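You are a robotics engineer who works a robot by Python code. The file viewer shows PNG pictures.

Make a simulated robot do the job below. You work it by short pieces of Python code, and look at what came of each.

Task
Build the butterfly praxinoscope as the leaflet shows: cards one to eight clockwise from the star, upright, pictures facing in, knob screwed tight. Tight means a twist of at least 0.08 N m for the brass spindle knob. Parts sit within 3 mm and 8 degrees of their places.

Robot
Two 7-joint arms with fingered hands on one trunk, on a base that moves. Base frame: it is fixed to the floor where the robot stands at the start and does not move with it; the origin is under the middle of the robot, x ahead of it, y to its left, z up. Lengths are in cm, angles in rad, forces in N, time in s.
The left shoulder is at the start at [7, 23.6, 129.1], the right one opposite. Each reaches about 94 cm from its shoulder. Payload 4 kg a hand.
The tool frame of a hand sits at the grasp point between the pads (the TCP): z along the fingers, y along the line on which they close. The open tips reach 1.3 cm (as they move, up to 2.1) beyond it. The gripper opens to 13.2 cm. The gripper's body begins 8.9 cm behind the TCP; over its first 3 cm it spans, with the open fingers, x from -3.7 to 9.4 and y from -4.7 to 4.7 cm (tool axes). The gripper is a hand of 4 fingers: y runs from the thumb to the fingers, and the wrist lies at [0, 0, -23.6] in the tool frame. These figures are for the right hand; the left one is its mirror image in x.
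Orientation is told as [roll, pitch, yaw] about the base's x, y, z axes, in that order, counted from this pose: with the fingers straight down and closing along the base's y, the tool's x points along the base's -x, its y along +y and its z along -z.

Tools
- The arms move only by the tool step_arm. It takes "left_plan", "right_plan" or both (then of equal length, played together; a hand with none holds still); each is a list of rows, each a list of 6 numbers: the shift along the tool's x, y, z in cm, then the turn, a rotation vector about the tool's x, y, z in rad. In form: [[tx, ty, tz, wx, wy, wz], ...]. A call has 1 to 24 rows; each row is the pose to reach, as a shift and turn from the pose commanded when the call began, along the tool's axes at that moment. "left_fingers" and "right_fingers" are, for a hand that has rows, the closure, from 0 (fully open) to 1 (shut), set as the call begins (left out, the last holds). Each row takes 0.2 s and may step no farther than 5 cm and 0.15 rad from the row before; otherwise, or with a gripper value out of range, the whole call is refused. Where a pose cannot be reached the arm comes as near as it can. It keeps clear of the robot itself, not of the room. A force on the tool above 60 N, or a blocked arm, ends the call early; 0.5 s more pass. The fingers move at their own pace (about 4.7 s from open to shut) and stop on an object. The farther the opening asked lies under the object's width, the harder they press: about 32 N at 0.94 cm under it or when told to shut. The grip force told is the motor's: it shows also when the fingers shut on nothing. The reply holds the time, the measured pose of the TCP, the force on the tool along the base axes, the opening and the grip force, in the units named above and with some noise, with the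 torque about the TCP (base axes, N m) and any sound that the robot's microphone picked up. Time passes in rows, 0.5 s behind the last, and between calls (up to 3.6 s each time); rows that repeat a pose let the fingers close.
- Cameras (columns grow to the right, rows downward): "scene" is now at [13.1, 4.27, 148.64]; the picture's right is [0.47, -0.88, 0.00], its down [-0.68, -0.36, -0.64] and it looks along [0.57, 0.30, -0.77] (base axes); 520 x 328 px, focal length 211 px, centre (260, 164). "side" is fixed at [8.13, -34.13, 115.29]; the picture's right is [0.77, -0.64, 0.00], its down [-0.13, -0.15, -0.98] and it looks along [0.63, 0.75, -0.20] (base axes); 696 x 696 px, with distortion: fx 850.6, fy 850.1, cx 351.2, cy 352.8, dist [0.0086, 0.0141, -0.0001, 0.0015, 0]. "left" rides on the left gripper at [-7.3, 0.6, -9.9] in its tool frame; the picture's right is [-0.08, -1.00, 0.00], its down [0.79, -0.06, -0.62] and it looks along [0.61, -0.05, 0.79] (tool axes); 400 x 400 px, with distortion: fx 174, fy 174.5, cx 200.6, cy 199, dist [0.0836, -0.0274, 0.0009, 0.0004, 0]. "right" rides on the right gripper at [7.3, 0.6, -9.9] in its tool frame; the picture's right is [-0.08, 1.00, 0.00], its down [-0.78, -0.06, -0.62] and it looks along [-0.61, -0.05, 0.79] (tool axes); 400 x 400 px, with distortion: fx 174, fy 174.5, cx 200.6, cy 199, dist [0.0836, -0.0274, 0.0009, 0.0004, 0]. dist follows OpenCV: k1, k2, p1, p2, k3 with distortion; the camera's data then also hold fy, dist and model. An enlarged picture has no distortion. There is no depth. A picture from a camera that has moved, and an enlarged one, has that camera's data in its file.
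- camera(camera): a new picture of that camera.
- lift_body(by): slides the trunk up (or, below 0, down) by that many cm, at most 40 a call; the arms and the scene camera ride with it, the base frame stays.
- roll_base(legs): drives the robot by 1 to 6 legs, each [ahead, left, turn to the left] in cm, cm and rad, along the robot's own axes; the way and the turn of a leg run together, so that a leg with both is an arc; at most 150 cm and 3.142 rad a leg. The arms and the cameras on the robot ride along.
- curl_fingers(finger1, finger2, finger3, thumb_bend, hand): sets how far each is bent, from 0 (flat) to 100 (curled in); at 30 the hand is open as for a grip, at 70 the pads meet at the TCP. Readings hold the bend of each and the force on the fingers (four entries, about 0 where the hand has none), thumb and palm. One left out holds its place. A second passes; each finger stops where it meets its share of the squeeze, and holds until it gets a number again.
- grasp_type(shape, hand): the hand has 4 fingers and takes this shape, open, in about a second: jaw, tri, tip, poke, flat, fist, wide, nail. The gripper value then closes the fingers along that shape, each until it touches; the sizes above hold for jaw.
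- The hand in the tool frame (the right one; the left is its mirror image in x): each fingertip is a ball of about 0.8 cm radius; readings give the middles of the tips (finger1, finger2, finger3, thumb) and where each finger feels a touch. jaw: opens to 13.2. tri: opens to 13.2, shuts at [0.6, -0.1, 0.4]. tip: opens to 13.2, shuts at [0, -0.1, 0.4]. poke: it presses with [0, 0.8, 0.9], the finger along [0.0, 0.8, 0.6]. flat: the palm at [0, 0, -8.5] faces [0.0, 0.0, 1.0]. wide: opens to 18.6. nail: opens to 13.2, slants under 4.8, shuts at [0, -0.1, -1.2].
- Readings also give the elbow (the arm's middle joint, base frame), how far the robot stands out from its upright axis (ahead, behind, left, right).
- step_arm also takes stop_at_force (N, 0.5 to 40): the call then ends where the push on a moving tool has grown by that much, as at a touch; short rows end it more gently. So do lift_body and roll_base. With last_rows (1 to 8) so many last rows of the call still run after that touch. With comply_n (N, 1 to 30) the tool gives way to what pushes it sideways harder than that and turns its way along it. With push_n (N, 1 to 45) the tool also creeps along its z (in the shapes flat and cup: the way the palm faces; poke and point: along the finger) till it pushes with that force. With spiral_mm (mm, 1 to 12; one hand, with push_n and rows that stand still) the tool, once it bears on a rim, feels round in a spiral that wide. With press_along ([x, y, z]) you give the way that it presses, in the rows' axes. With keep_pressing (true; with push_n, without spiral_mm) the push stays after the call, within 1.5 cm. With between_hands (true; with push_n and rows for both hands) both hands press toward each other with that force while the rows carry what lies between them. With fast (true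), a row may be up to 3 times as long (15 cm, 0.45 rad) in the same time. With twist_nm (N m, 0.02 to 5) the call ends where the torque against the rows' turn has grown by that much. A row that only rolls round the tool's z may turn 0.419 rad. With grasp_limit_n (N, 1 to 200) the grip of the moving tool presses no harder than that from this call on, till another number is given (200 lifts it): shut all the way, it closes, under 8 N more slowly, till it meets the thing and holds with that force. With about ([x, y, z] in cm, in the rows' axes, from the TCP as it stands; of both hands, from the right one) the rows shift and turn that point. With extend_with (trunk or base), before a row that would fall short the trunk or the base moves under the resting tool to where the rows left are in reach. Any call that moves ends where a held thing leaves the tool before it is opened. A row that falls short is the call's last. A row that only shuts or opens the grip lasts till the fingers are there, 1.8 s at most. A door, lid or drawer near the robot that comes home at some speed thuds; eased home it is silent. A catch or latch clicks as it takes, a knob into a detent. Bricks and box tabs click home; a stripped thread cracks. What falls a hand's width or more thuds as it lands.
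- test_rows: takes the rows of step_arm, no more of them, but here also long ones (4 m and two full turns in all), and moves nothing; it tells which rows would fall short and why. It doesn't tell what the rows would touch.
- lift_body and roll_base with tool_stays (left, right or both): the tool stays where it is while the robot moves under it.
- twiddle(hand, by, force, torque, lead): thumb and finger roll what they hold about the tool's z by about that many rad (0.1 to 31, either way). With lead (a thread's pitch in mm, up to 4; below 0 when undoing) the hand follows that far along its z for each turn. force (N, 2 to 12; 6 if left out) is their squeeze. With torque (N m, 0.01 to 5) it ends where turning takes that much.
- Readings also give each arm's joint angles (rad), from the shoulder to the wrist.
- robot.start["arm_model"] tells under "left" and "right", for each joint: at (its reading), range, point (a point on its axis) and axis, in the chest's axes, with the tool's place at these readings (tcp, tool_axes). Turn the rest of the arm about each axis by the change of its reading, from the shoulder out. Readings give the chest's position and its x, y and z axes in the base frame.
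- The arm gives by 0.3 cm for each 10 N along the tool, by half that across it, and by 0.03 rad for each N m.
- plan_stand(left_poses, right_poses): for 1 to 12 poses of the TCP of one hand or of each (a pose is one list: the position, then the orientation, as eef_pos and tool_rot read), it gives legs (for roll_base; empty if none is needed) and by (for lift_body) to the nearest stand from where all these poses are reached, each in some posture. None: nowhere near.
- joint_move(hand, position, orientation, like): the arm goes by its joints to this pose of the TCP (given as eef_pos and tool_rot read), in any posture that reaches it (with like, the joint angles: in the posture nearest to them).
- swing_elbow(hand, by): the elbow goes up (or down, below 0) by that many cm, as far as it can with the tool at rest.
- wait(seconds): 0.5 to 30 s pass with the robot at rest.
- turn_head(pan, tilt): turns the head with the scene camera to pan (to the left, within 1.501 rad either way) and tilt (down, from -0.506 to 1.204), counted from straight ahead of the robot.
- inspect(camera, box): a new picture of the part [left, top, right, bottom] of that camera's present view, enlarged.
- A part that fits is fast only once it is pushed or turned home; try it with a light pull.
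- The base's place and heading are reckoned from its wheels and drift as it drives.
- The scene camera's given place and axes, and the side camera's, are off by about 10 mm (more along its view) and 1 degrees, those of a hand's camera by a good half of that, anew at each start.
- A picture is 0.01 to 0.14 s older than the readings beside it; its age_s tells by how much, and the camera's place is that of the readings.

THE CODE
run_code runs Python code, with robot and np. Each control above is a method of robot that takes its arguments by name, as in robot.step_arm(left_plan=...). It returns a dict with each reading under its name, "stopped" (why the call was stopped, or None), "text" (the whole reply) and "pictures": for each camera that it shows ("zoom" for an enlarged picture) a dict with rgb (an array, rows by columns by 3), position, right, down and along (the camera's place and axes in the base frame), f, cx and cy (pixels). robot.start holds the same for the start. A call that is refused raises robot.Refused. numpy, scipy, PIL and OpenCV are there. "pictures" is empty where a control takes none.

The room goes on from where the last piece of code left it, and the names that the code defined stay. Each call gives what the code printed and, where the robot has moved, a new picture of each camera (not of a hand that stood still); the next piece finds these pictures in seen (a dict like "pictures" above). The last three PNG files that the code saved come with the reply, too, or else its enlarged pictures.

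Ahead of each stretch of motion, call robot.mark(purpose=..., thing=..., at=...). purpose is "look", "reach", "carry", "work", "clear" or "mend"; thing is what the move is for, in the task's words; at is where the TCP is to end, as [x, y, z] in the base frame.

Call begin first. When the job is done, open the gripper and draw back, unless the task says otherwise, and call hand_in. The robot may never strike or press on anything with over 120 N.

Request:
begin()

```text
The code runs in /workdir/runs/start0.
time: 0.0
left_eef_pos: [38.92, 40.31, 108.61]
left_tool_rot: [0.0, 0.002, -0.001]
left_contact_force: [0.8, -0.6, -0.1]
left_torque: [0.0, 0.01, 0.01]
left_opening: 13.19
left_grip_force: 0.0
left_shape: jaw
left_bend: [30.0, 30.0, 30.0, 30.0]
left_finger forces: [0.0, 0.0, 0.0, 0.1, 0.1, 0.0]
left_fingertips: [[-2.3, 7.42, 0.62], [-0.01, 7.45, 0.5], [2.32, 7.45, 0.46], [0.0, -7.54, 0.4]]
left_joint angles: [-0.171, 2.147, 0.185, 2.217, -1.194, 0.431, -2.307]
left_elbow: [13.49, 52.62, 147.78]
right_eef_pos: [40.98, 0.71, 116.92]
right_tool_rot: [-0.001, 0.002, 0.002]
right_contact_force: [-0.8, 0.2, 0.5]
right_torque: [0.02, 0.02, 0.02]
right_opening: 13.17
right_grip_force: 0.0
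right_shape: jaw
right_bend: [30.0, 30.0, 30.0, 30.0]
right_finger forces: [0.1, 0.0, 0.0, 0.0, 0.0, 0.1]
right_fingertips: [[2.25, 7.44, 0.46], [0.01, 7.37, 0.53], [-2.31, 7.4, 0.41], [-0.02, -7.49, 0.43]]
right_joint angles: [2.157, 0.225, -1.613, 1.906, -1.461, 0.567, 1.7]
right_elbow: [35.73, -28.31, 148.3]
trunk travel left (down, up): [-77.1, 16.9]
robot x, y, heading: [-0.22, -0.05, -0.004]
stands out: [49.0, 28.8, 61.1, 33.8]
chest position: [0.39, 0.12, 129.18]
chest axes: [[1.0, 0.0, -0.0028], [0.0, 1.0, -0.0015], [0.0028, 0.0015, 1.0]]
head pan, tilt: [0.485, 0.871]
at 0 s; pictures: scene, right, left, side
```

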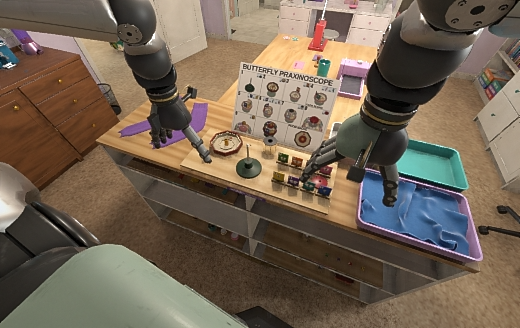

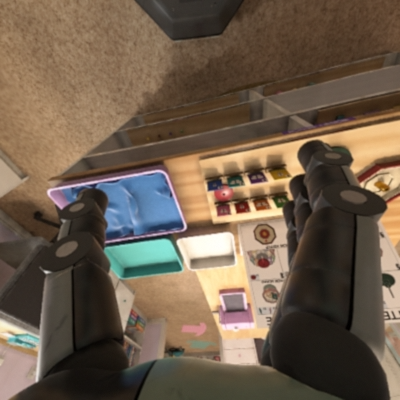

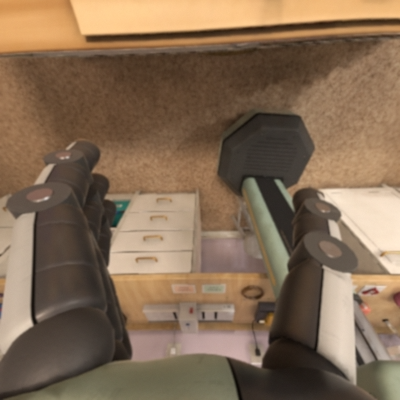

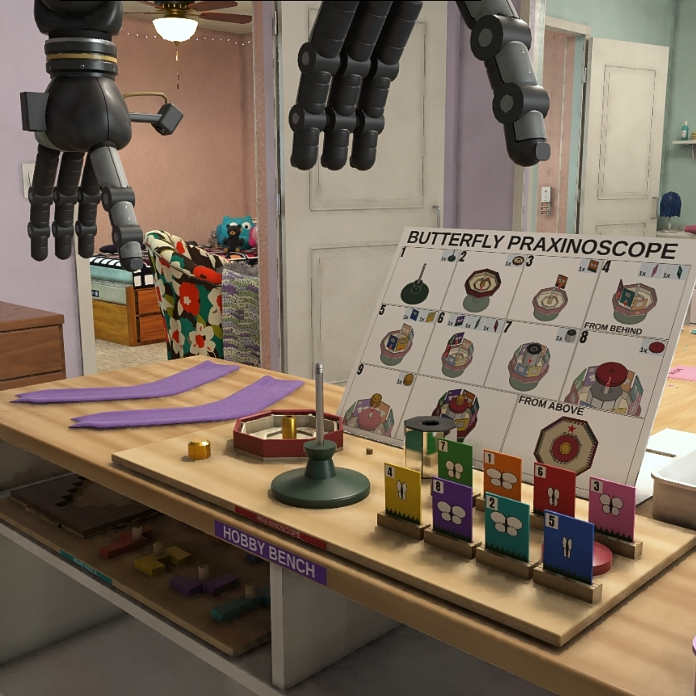

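```python
from PIL import Image
import cv2
print(robot.start.keys())
for k,v in robot.start['pictures'].items():
    print(k,{a:b for a,b in v.items() if a!='rgb'})
def save(p,name,scale=1):
    im=Image.fromarray(p['rgb'] if isinstance(p,dict) else p)
    if scale!=1: im=im.resize((int(im.width*scale),int(im.height*scale)),Image.LANCZOS)
    im.save(name)
r=robot.inspect(camera='side',box=[335,215,696,500]); z1=r['pictures']['zoom']; print(z1['rgb'].shape,{a:b for a,b in z1.items() if a!='rgb'})
r=robot.inspect(camera='scene',box=[225,55,345,160]); z2=r['pictures']['zoom']; print(z2['rgb'].shape)
r=robot.inspect(camera='scene',box=[190,120,340,215]); z3=r['pictures']['zoom']
```

```text
dict_keys(['stopped', 'text', 'time', 'left_eef_pos', 'left_tool_rot', 'left_contact_force', 'left_torque', 'left_opening', 'left_grip_force', 'left_shape', 'left_bend', 'left_finger forces', 'left_fingertips', 'left_joint angles', 'left_elbow', 'right_eef_pos', 'right_tool_rot', 'right_contact_force', 'right_torque', 'right_opening', 'right_grip_force', 'right_shape', 'right_bend', 'right_finger forces', 'right_fingertips', 'right_joint angles', 'right_elbow', 'trunk travel left (down, up)', 'robot x, y, heading', 'stands out', 'chest position', 'chest axes', 'head pan, tilt', 'pictures', 'arm_model'])
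scene {'position': array([ 13.1 ,   4.27, 148.64]), 'right': array([ 0.4661, -0.8847,  0.    ]), 'down': array([-0.6784, -0.3574, -0.6418]), 'along': array([ 0.5679,  0.2991, -0.7668]), 'f': 211.4, 'cx': 260.0, 'cy': 164.0, 'age_s': 0.102}
right {'position': array([ 33.76,   1.37, 126.69]), 'right': array([ 0.0774,  0.997 , -0.0022]), 'down': array([ 0.7863, -0.0597,  0.615 ]), 'along': array([ 0.613 , -0.0494, -0.7885]), 'f': 174.0, 'cx': 200.6, 'cy': 199.0, 'fy': 174.5, 'dist': array([ 0.0836, -0.0274,  0.0009,  0.0004,  0.    ]), 'model': 'radial', 'age_s': 0.095}
left {'position': array([ 46.23,  40.79, 118.5 ]), 'right': array([ 7.860e-02, -9.969e-01, -6.000e-04]), 'down': array([-0.7838, -0.0621,  0.6179]), 'along': array([-0.6161, -0.0481, -0.7862]), 'f': 174.0, 'cx': 200.6, 'cy': 199.0, 'fy': 174.5, 'dist': array([ 0.0836, -0.0274,  0.0009,  0.0004,  0.    ]), 'model': 'radial', 'age_s': 0.102}
side {'position': array([  8.13, -34.13, 115.29]), 'right': array([ 0.7698, -0.6383,  0.    ]), 'down': array([-0.1267, -0.1528, -0.9801]), 'along': array([ 0.6256,  0.7544, -0.1985]), 'f': 850.6, 'cx': 351.2, 'cy': 352.8, 'fy': 850.1, 'dist': array([ 0.0086,  0.0141, -0.0001,  0.0015,  0.    ]), 'model': 'radial', 'age_s': 0.107}
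(696, 696, 3) {'position': array([  8.13, -34.13, 115.29]), 'right': array([ 0.7698, -0.6383,  0.    ]), 'down': array([-0.1267, -0.1528, -0.9801]), 'along': array([ 0.6256,  0.7544, -0.1985]), 'f': 1645.5, 'cx': 31.3, 'cy': 338.8, 'age_s': 0.107}
(328, 520, 3)
at 0 s; pictures: 002_zoom.png, 003_zoom.png, 004_zoom.png
```

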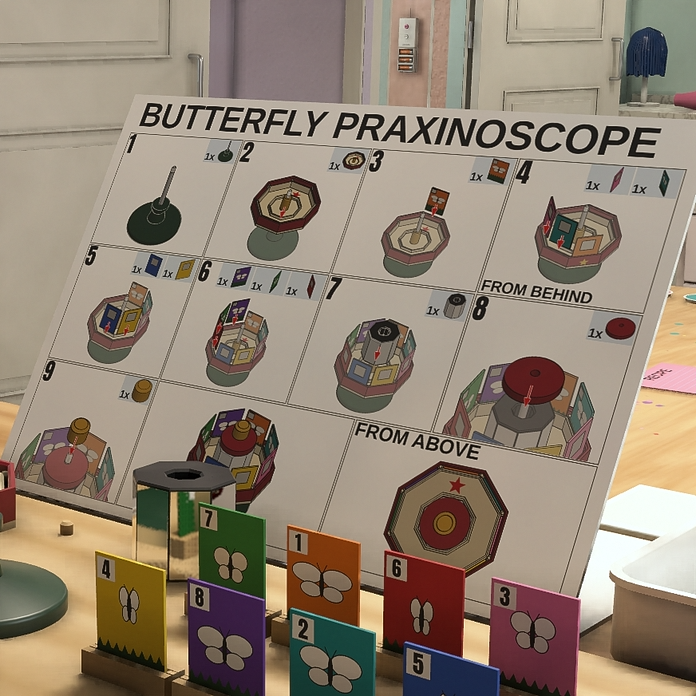

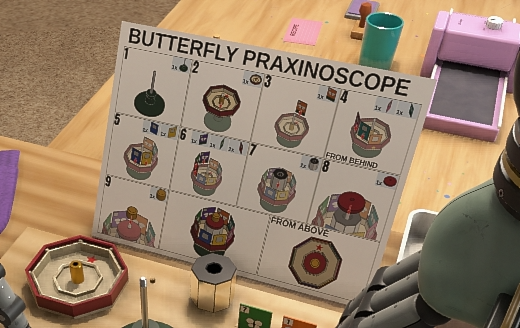

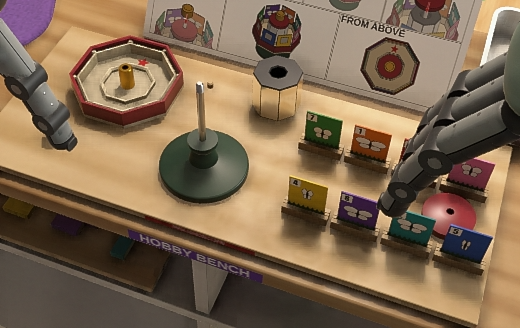

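```python
def zoom(cam,box,name=None,scale=1):
    r=robot.inspect(camera=cam,box=[int(round(b)) for b in box]); z=r['pictures']['zoom']
    if name: save(z,name,scale)
    return z
a=zoom('side',[385,235,535,385]); b=zoom('side',[520,245,685,410]); c=zoom('side',[335,310,505,480])
```

```text
at 0 s; pictures: 005_zoom.png, 006_zoom.png, 007_zoom.png
```

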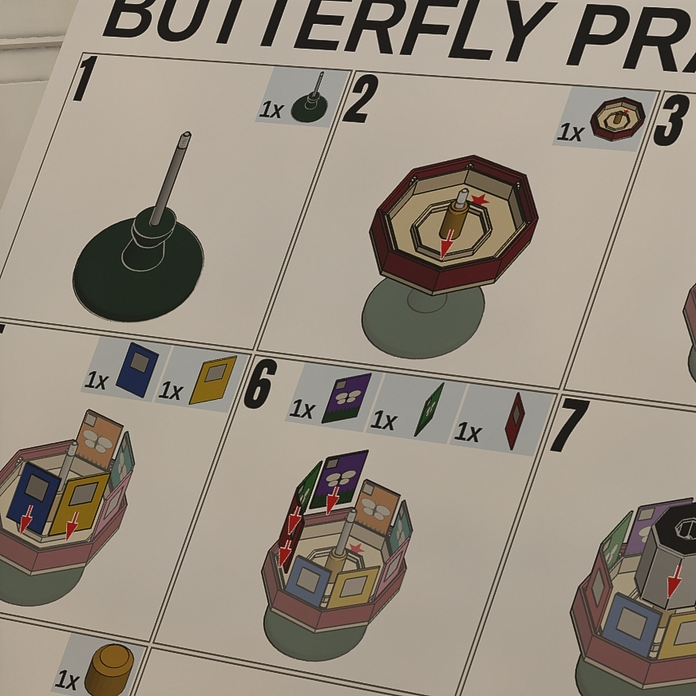

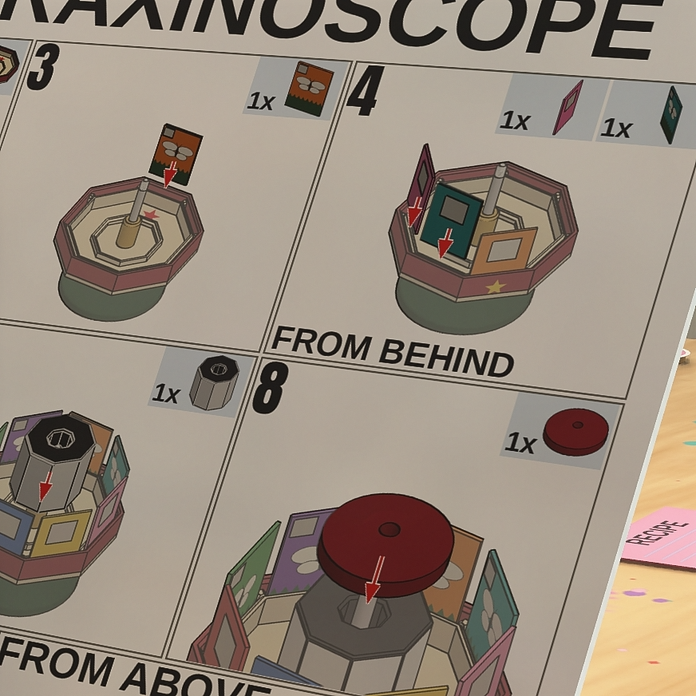

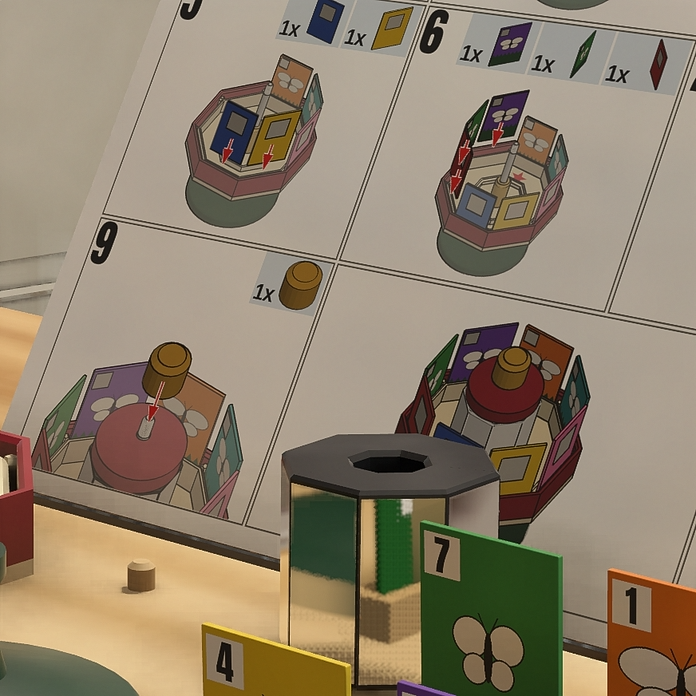

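```python
a=zoom('side',[175,350,385,560]); b=zoom('side',[365,400,655,690]); c=zoom('side',[225,375,350,500])
```

```text
at 0 s; pictures: 008_zoom.png, 009_zoom.png, 010_zoom.png
```

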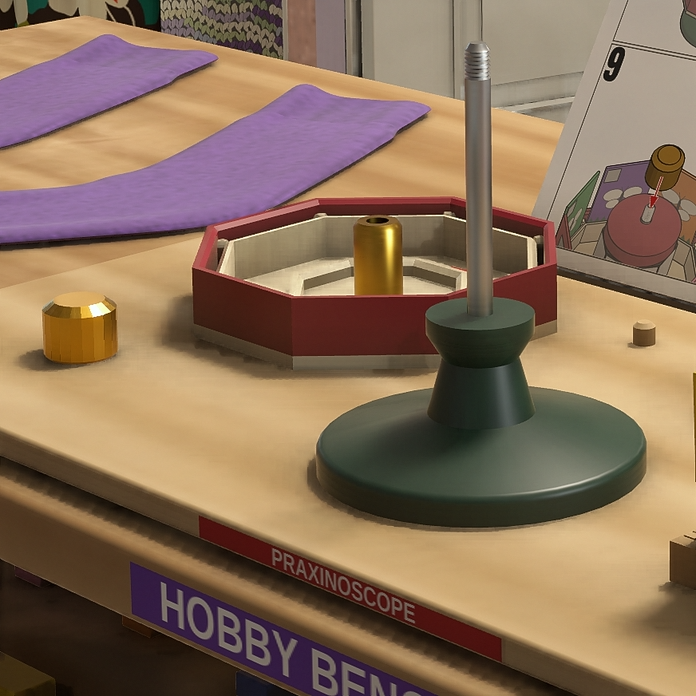

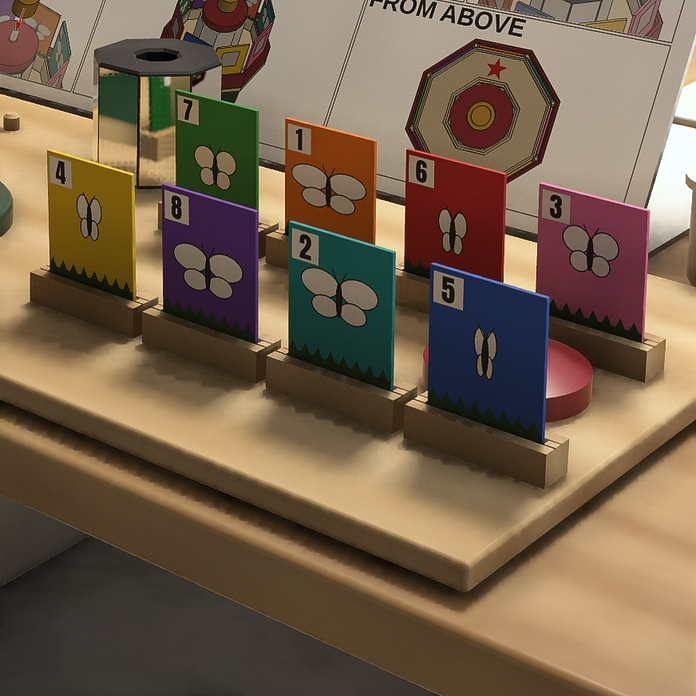

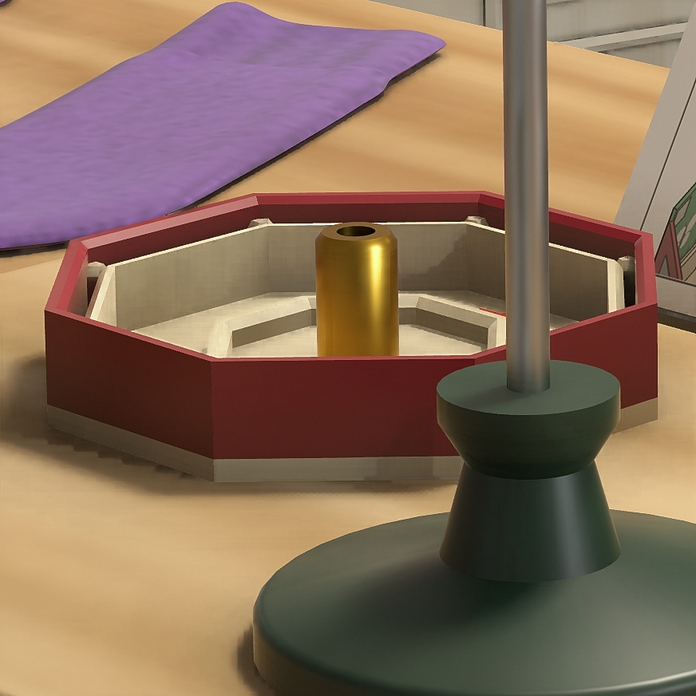

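```python
d=zoom('scene',[190,120,270,170],'d.png',2); e=zoom('scene',[225,135,305,185],'e.png',2); f=zoom('scene',[260,148,345,202],'f.png',2)
```

```text
at 0 s; pictures: d.png, e.png, f.png
```

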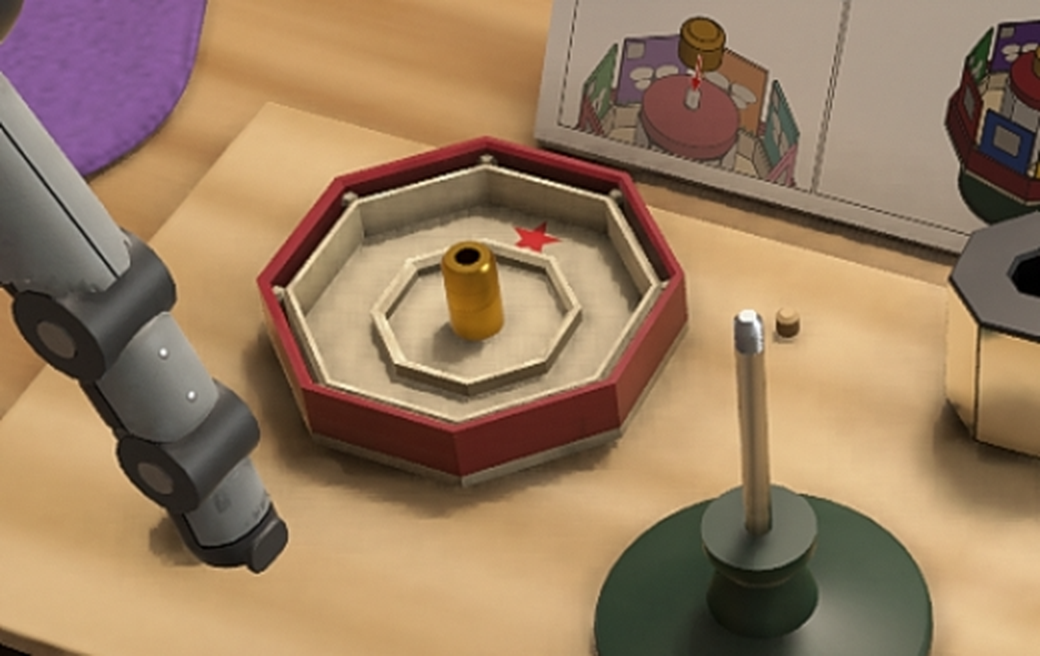

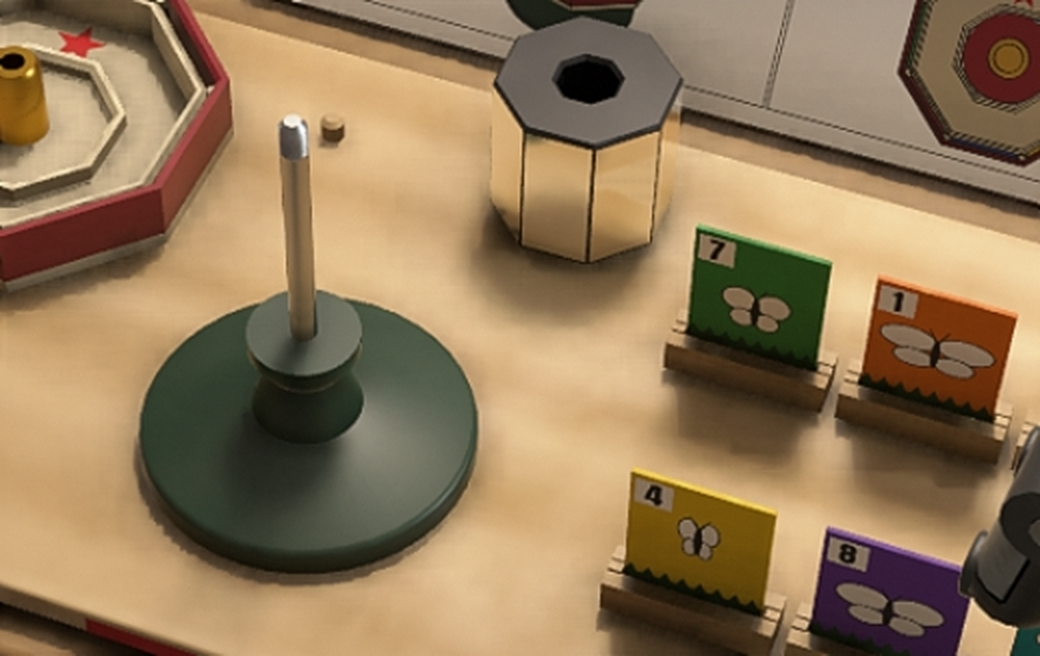

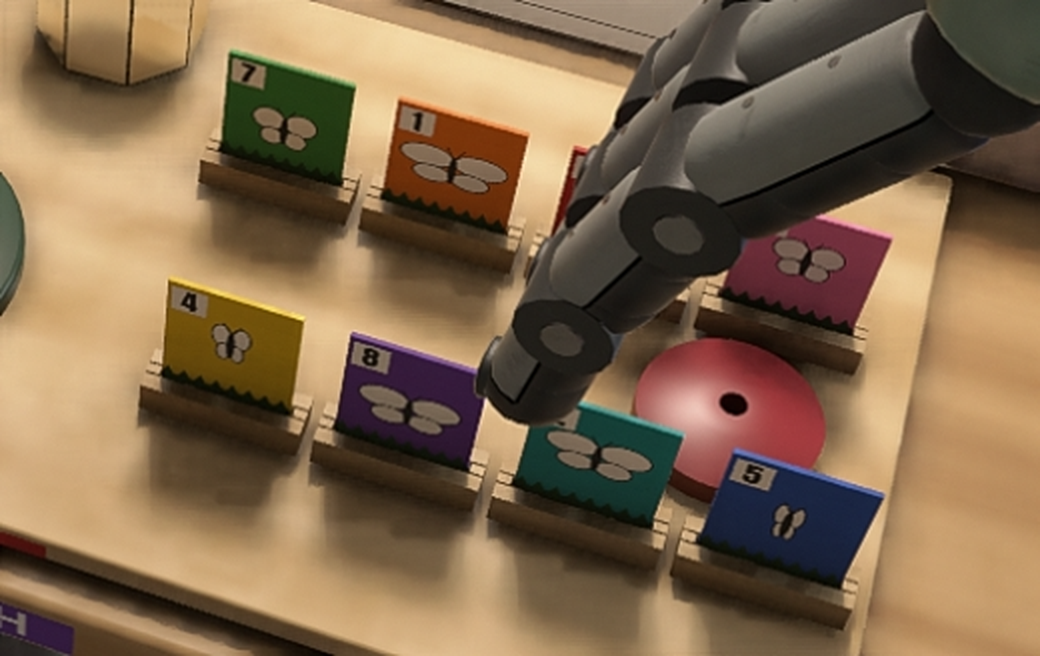

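```python
import json
am=robot.start['arm_model']
print(json.dumps(am,default=lambda o:o.tolist()))
Z={}
Z['s_cardsA']=zoom('side',[370,410,490,530],'a.png',1.5)
Z['s_cardsB']=zoom('side',[470,440,650,620],'b.png',1.5)
Z['r_cards']=zoom('right',[195,140,305,250],'c.png',2.5)
```

```text
{"left": {"at": [-0.17069, 2.14623, 0.1857, 2.21622, -1.19328, 0.43127, -2.30663], "range": [[-1.15192, 2.96706], [-0.40143, 2.56563], [-2.56563, 2.56563], [0.03491, 2.51327], [-1.46608, 1.46608], [-2.00713, 2.00713], [-3.00197, 3.00197]], "point": [[6.64, 16.03, 0.07], [6.64, 23.35, 0.08], [7.58, 32.09, 5.69], [12.92, 52.15, 18.73], [35.76, 37.69, 10.73], [38.22, 39.91, 3.62], [38.25, 39.92, -1.88]], "axis": [[0.0, -1.0, -0.0015], [0.9859, 0.0003, -0.1671], [-0.0909, -0.8382, -0.5378], [0.0443, 0.5361, -0.843], [-0.671, -0.6092, -0.4226], [-0.6717, 0.7408, -0.0014], [-0.0047, -0.0024, 1.0]], "slides": [false, false, false, false, false, false, false], "tcp": [38.34, 39.97, -20.02], "tool_axes": [[-1.0, -0.0006, -0.0047], [-0.0007, 1.0, 0.0024], [0.0047, 0.0024, -1.0]]}, "right": {"at": [2.15723, 0.22497, -1.61234, 1.9052, -1.46014, 0.56758, 1.70065], "range": [[-1.15192, 2.96706], [-0.40143, 2.56563], [-2.56563, 2.56563], [0.03491, 2.51327], [-1.46608, 1.46608], [-2.00713, 2.00713], [-3.00197, 3.00197]], "point": [[6.64, -16.42, 0.02], [6.64, -23.75, 0.01], [15.08, -26.08, 5.65], [35.44, -28.47, 19.1], [36.12, -0.3, 18.23], [40.34, 0.26, 11.63], [40.36, 0.26, 6.13]], "axis": [[0.0, -1.0, -0.0015], [0.5557, 0.0013, -0.8314], [0.8104, -0.224, 0.5413], [-0.5475, 0.0391, 0.8359], [0.8339, 0.108, 0.5412], [-0.1292, 0.9916, 0.0011], [0.0041, 0.0017, -1.0]], "slides": [false, false, false, false, false, false, false], "tcp": [40.43, 0.29, -12.01], "tool_axes": [[-1.0, 0.0004, -0.0041], [0.0004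, 1.0, 0.0017], [0.0041, 0.0017, -1.0]]}}
at 0 s; pictures: a.png, b.png, c.png
```

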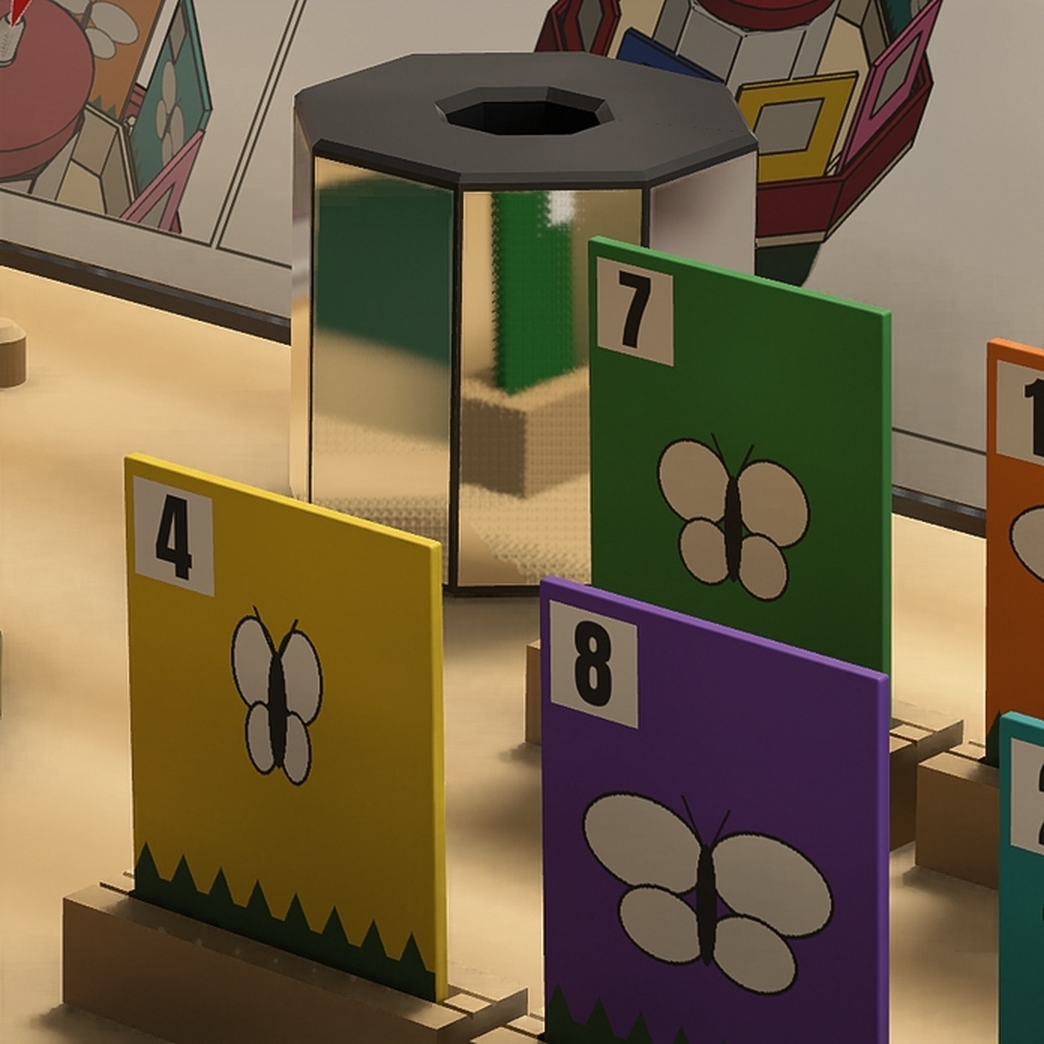

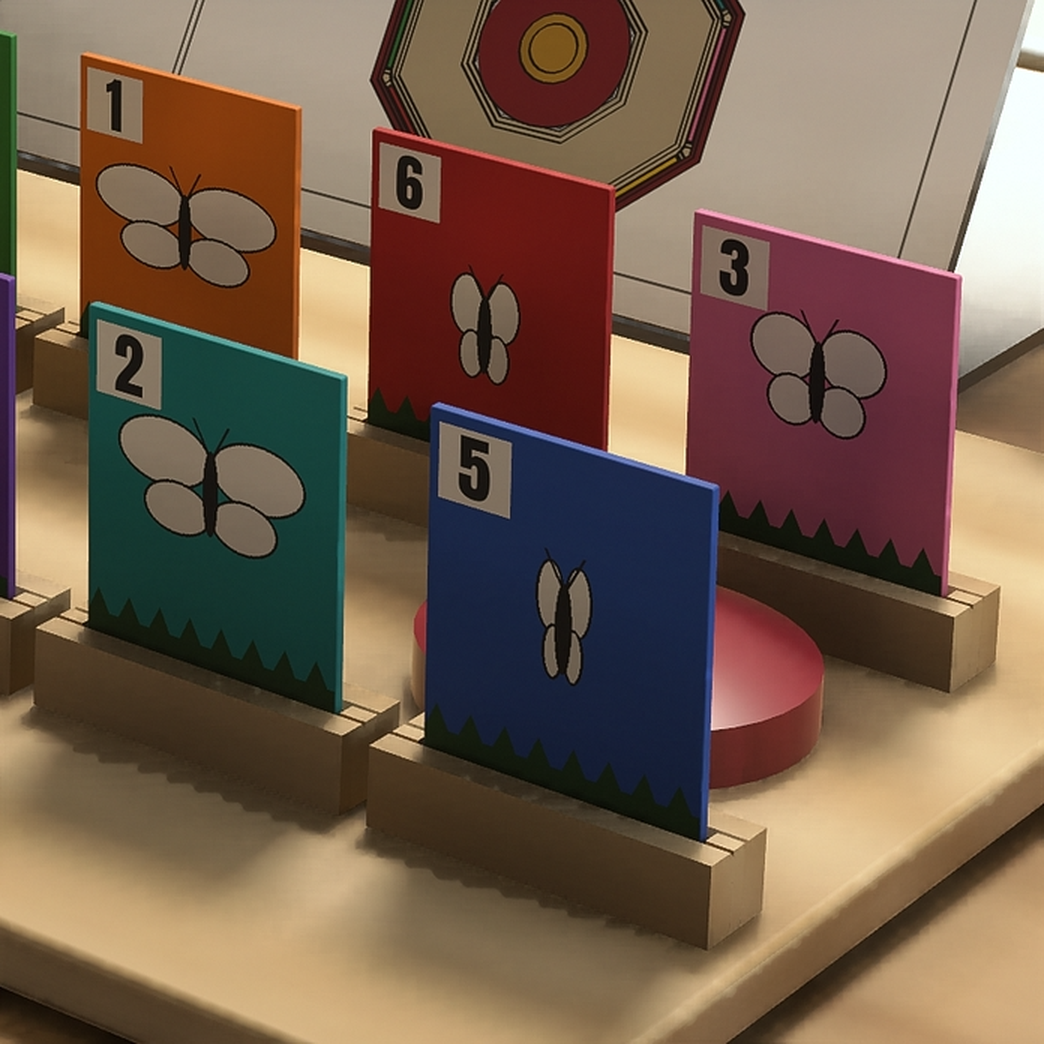

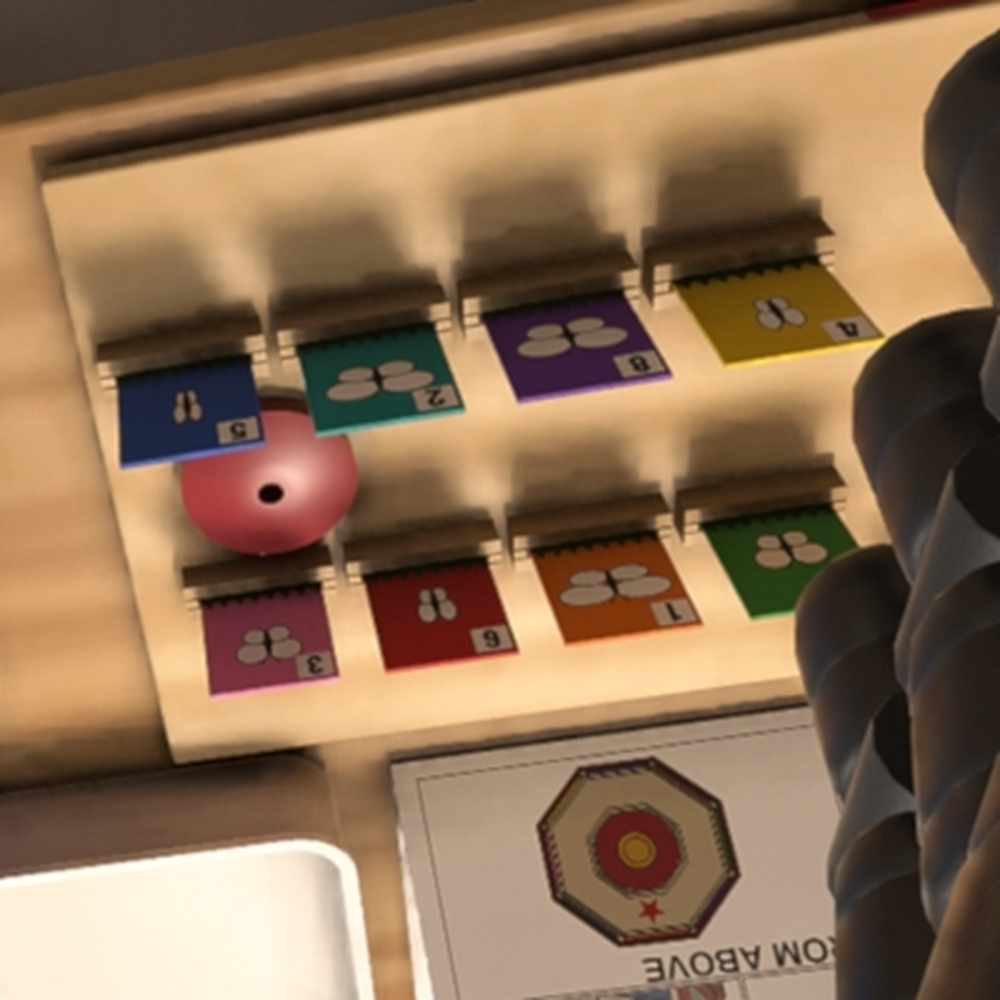

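```python
from scipy.spatial.transform import Rotation as Rot
from scipy.optimize import least_squares
np.set_printoptions(precision=3,suppress=True,linewidth=160)
CAL={k:np.zeros(6) for k in ['side','scene','right','left']}   # correction in camera axes: shift(cm), rotvec
def campose(z,cal=None):
    c=(cal or CAL)[z['cam']]
    R=np.array([z['right'],z['down'],z['along']]).T
    u,_,vt=np.linalg.svd(R); R=u@vt
    return z['position']+R@c[:3], R@Rot.from_rotvec(c[3:]).as_matrix()
def proj(z,P,cal=None):
    p,R=campose(z,cal); q=(np.asarray(P,float)-p)@R
    return np.stack([z['f']*q[...,0]/q[...,2]+z['cx'], z.get('fy',z['f'])*q[...,1]/q[...,2]+z['cy']],-1)
def ray(z,uv,cal=None):
    p,R=campose(z,cal); d=R@np.array([(uv[0]-z['cx'])/z['f'],(uv[1]-z['cy'])/z.get('fy',z['f']),1.]); return p,d/np.linalg.norm(d)
def onz(z,uv,h,cal=None):
    p,d=ray(z,uv,cal); return p+d*(h-p[2])/d[2]
def tri(obs,cal=None):
    A=np.zeros((3,3));b=np.zeros(3)
    for z,uv in obs:
        p,d=ray(z,uv,cal); M=np.eye(3)-np.outer(d,d); A+=M;b+=M@p
    X=np.linalg.solve(A,b)
    return X,[np.linalg.norm(np.cross(X-ray(z,uv,cal)[0],ray(z,uv,cal)[1])) for z,uv in obs]
def zoom(cam,box,name=None,scale=1):
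    r=robot.inspect(camera=cam,box=[int(round(b)) for b in box]); z=r['pictures']['zoom']; z['cam']=cam; z['rd']={k:v for k,v in r.items() if k!='pictures'}
    if name: save(z,name,scale)
    return z
for n,zz,cm in [('s_stand',a,'side'),('s_cards',b,'side'),('s_drum',c,'side'),('h_drum',d,'scene'),('h_stand',e,'scene'),('h_cards',f,'scene'),('s_leaf',z1,'side'),('h_leaf',z2,'scene')]:
    Z[n]=zz; zz['cam']=cm
Z['s_cardsA']['cam']='side';Z['s_cardsB']['cam']='side';Z['r_cards']['cam']='right'
OBS=[]
def add(zn,s,dct):
    for k,v in dct.items(): OBS.append((zn,k,np.array(v,float)/s))
add('s_cardsA',1.5,{'4L':(124,459),'4R':(432,547),'7L':(588,241),'7R':(884,316),'8L':(540,581),'8R':(881,680),'mir':(524,111)})
add('s_cardsB',1.5,{'1L':(81,56),'1R':(297,109),'6L':(372,130),'6R':(612,188),'3L':(695,212),'3R':(958,277),'2L':(89,305),'2R':(342,379),'5L':(432,406),'5R':(714,489),'leafknob':(553,47)})
add('r_cards',2.5,{'5L':(264,441),'5R':(120,465),'2L':(464,409),'2R':(318,433),'8L':(670,375),'8R':(519,399),'4L':(882,339),'4R':(726,364),'3L':(339,676),'3R':(210,694),'6L':(518,651),'6R':(386,669),'1L':(702,624),'1R':(567,643),'7R':(753,616),'cap':(271,493),'leafknob':(637,849)})
add('h_cards',2,{'7L':(229,53),'7R':(355,88),'1L':(398,100),'1R':(528,135),'6L':(574,149),'3R':(891,239),'4L':(168,281),'4R':(304,320),'8L':(351,335),'2R':(682,435),'5L':(733,452),'5R':(883,497),'cap':(733.5,403.5)})
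add('h_stand',2,{'tip':(292,121),'mir':(589,78),'leafknob':(1008,58),'peg':(332,122),'seat':(304,332)})
add('h_drum',2,{'hub':(468,256),'peg':(787,316),'tip':(748,316)})
add('s_stand',1,{'tip':(477,42),'peg':(644,322),'hub':(377,218),'seat':(480,313)})
add('s_leaf',1,{'lTL':(135,95)})
add('h_leaf',1,{'lTL':(122,22)})
names=sorted({k for _,k,_ in OBS})
for k in names:
    X,e_=tri([(Z[zn],uv) for zn,kk,uv in OBS if kk==k]); print(k,X,np.round(e_,2))
print(robot.inspect(camera='side',box=[280,60,400,180]).keys())
```

```text
1L [66.927 18.112 89.803] [0.78 0.36 0.96]
1R [67.43  14.059 89.809] [0.81 0.38 0.94]
2L [59.084 10.389 89.87 ] [0.28 0.28]
2R [59.039  6.346 89.705] [0.78 0.39 1.  ]
3L [69.074  7.249 89.776] [0.35 0.35]
3R [68.7    3.071 89.787] [0.85 0.45 1.02]
4L [57.166 21.342 89.748] [0.74 0.3  0.96]
4R [57.665 17.273 89.772] [0.76 0.3  0.93]
5L [59.14   4.883 89.738] [0.77 0.39 1.02]
5R [59.655  0.801 89.718] [0.78 0.42 1.03]
6L [67.56  12.612 89.822] [0.76 0.41 0.96]
6R [68.918  8.684 89.788] [0.39 0.39]
7L [65.959 23.338 89.855] [0.84 0.84]
7R [66.744 19.523 89.816] [0.81 0.38 0.94]
8L [57.844 15.857 89.76 ] [0.73 0.33 0.96]
8R [58.933 11.841 89.847] [0.34 0.34]
cap [68.124  6.076 79.744] [0.64 0.64]
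hub [64.607 46.862 87.334] [0.8 0.8]
lTL [ 88.757  52.513 108.684] [0.72 0.72]
leafknob [80.495 18.722 87.005] [0.87 0.45 0.95]
mir [70.813 29.2   89.203] [0.81 0.81]
peg [69.233 37.921 84.476] [0.6  0.58 1.17]
seat [57.951 32.119 88.678] [0.82 0.82]
tip [57.78  32.242 97.082] [0.52 0.5  1.03]
dict_keys(['stopped', 'text', '5.80 times; it has an f, cx and cy of its own', 'pictures'])
at 0 s; pictures: 017_zoom.png
```

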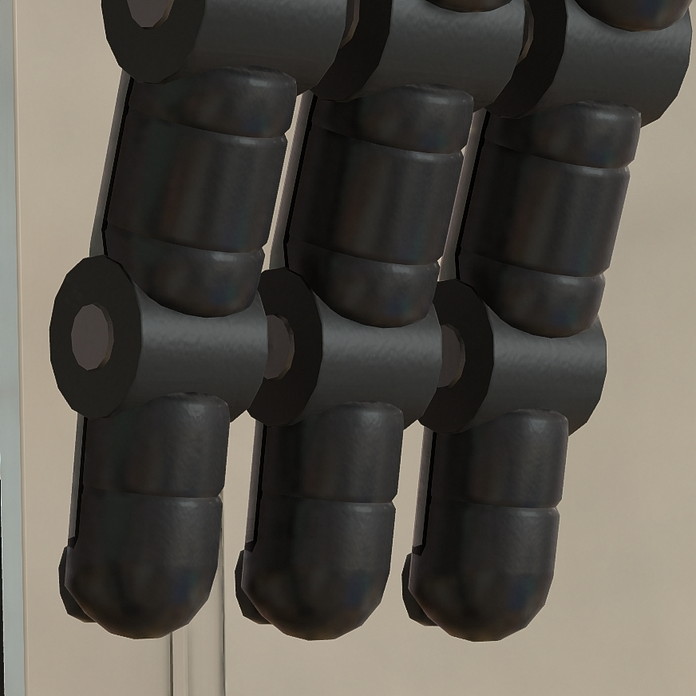

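```python
R0=np.diag([-1.,1,-1])
def toolR(rpy): return Rot.from_euler('xyz',rpy).as_matrix()@R0
def tips(rd,h): 
    return np.array(rd[h+'_eef_pos'])+np.array(rd[h+'_fingertips'])@toolR(rd[h+'_tool_rot']).T
RD=robot.start
def draw(z,name,pts=(),segs=(),circ=(),scale=1,col=(0,255,0),cal=None,gamma=1):
    im=z['rgb']
    if gamma!=1: im=(255*(im/255.)**gamma).astype(np.uint8)
    im=cv2.resize(np.ascontiguousarray(im),None,fx=scale,fy=scale,interpolation=cv2.INTER_CUBIC)
    S=16
    T=lambda uv:tuple(int(round((x*scale-0.5)*S)) for x in np.clip(uv,-5000,5000))
    for P in pts:
        cv2.circle(im,T(proj(z,P,cal)),2*S,col,1,cv2.LINE_AA,4)
    for A,B in segs:
        cv2.line(im,T(proj(z,A,cal)),T(proj(z,B,cal)),col,1,cv2.LINE_AA,4)
    for P,r in circ:
        p,R=campose(z,cal); d=(P-p)/np.linalg.norm(P-p); u=np.cross(d,[0.1,0.2,1]);u/=np.linalg.norm(u);v=np.cross(d,u)
        for t in np.linspace(0,2*np.pi,40): cv2.circle(im,T(proj(z,P+r*(np.cos(t)*u+np.sin(t)*v),cal)),S,col,-1,cv2.LINE_AA,4)
    if name: Image.fromarray(im).save(name)
    return im
Z['s_rf']=zoom('side',[280,60,400,180]); Z['s_rt']=zoom('side',[470,70,590,190]); Z['s_lf']=zoom('side',[25,165,145,285])
Z['h_l']=zoom('scene',[140,115,226,169]); Z['h_rf']=zoom('scene',[280,140,366,194]); Z['h_rt']=zoom('scene',[345,160,431,214])
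allt=[(p,0.8) for p in list(tips(RD,'left'))+list(tips(RD,'right'))]
Image.fromarray(np.hstack([draw(Z[k],None,circ=allt,gamma=.7) for k in ['s_rf','s_rt']])).save('a.png')
draw(Z['s_lf'],'b.png',circ=allt,gamma=.7,scale=1.5)
Image.fromarray(np.vstack([draw(Z[k],None,circ=allt,gamma=.7,scale=1.5) for k in ['h_l','h_rf','h_rt']])).save('c.png')
```

```text
at 0 s; pictures: a.png, b.png, c.png
```

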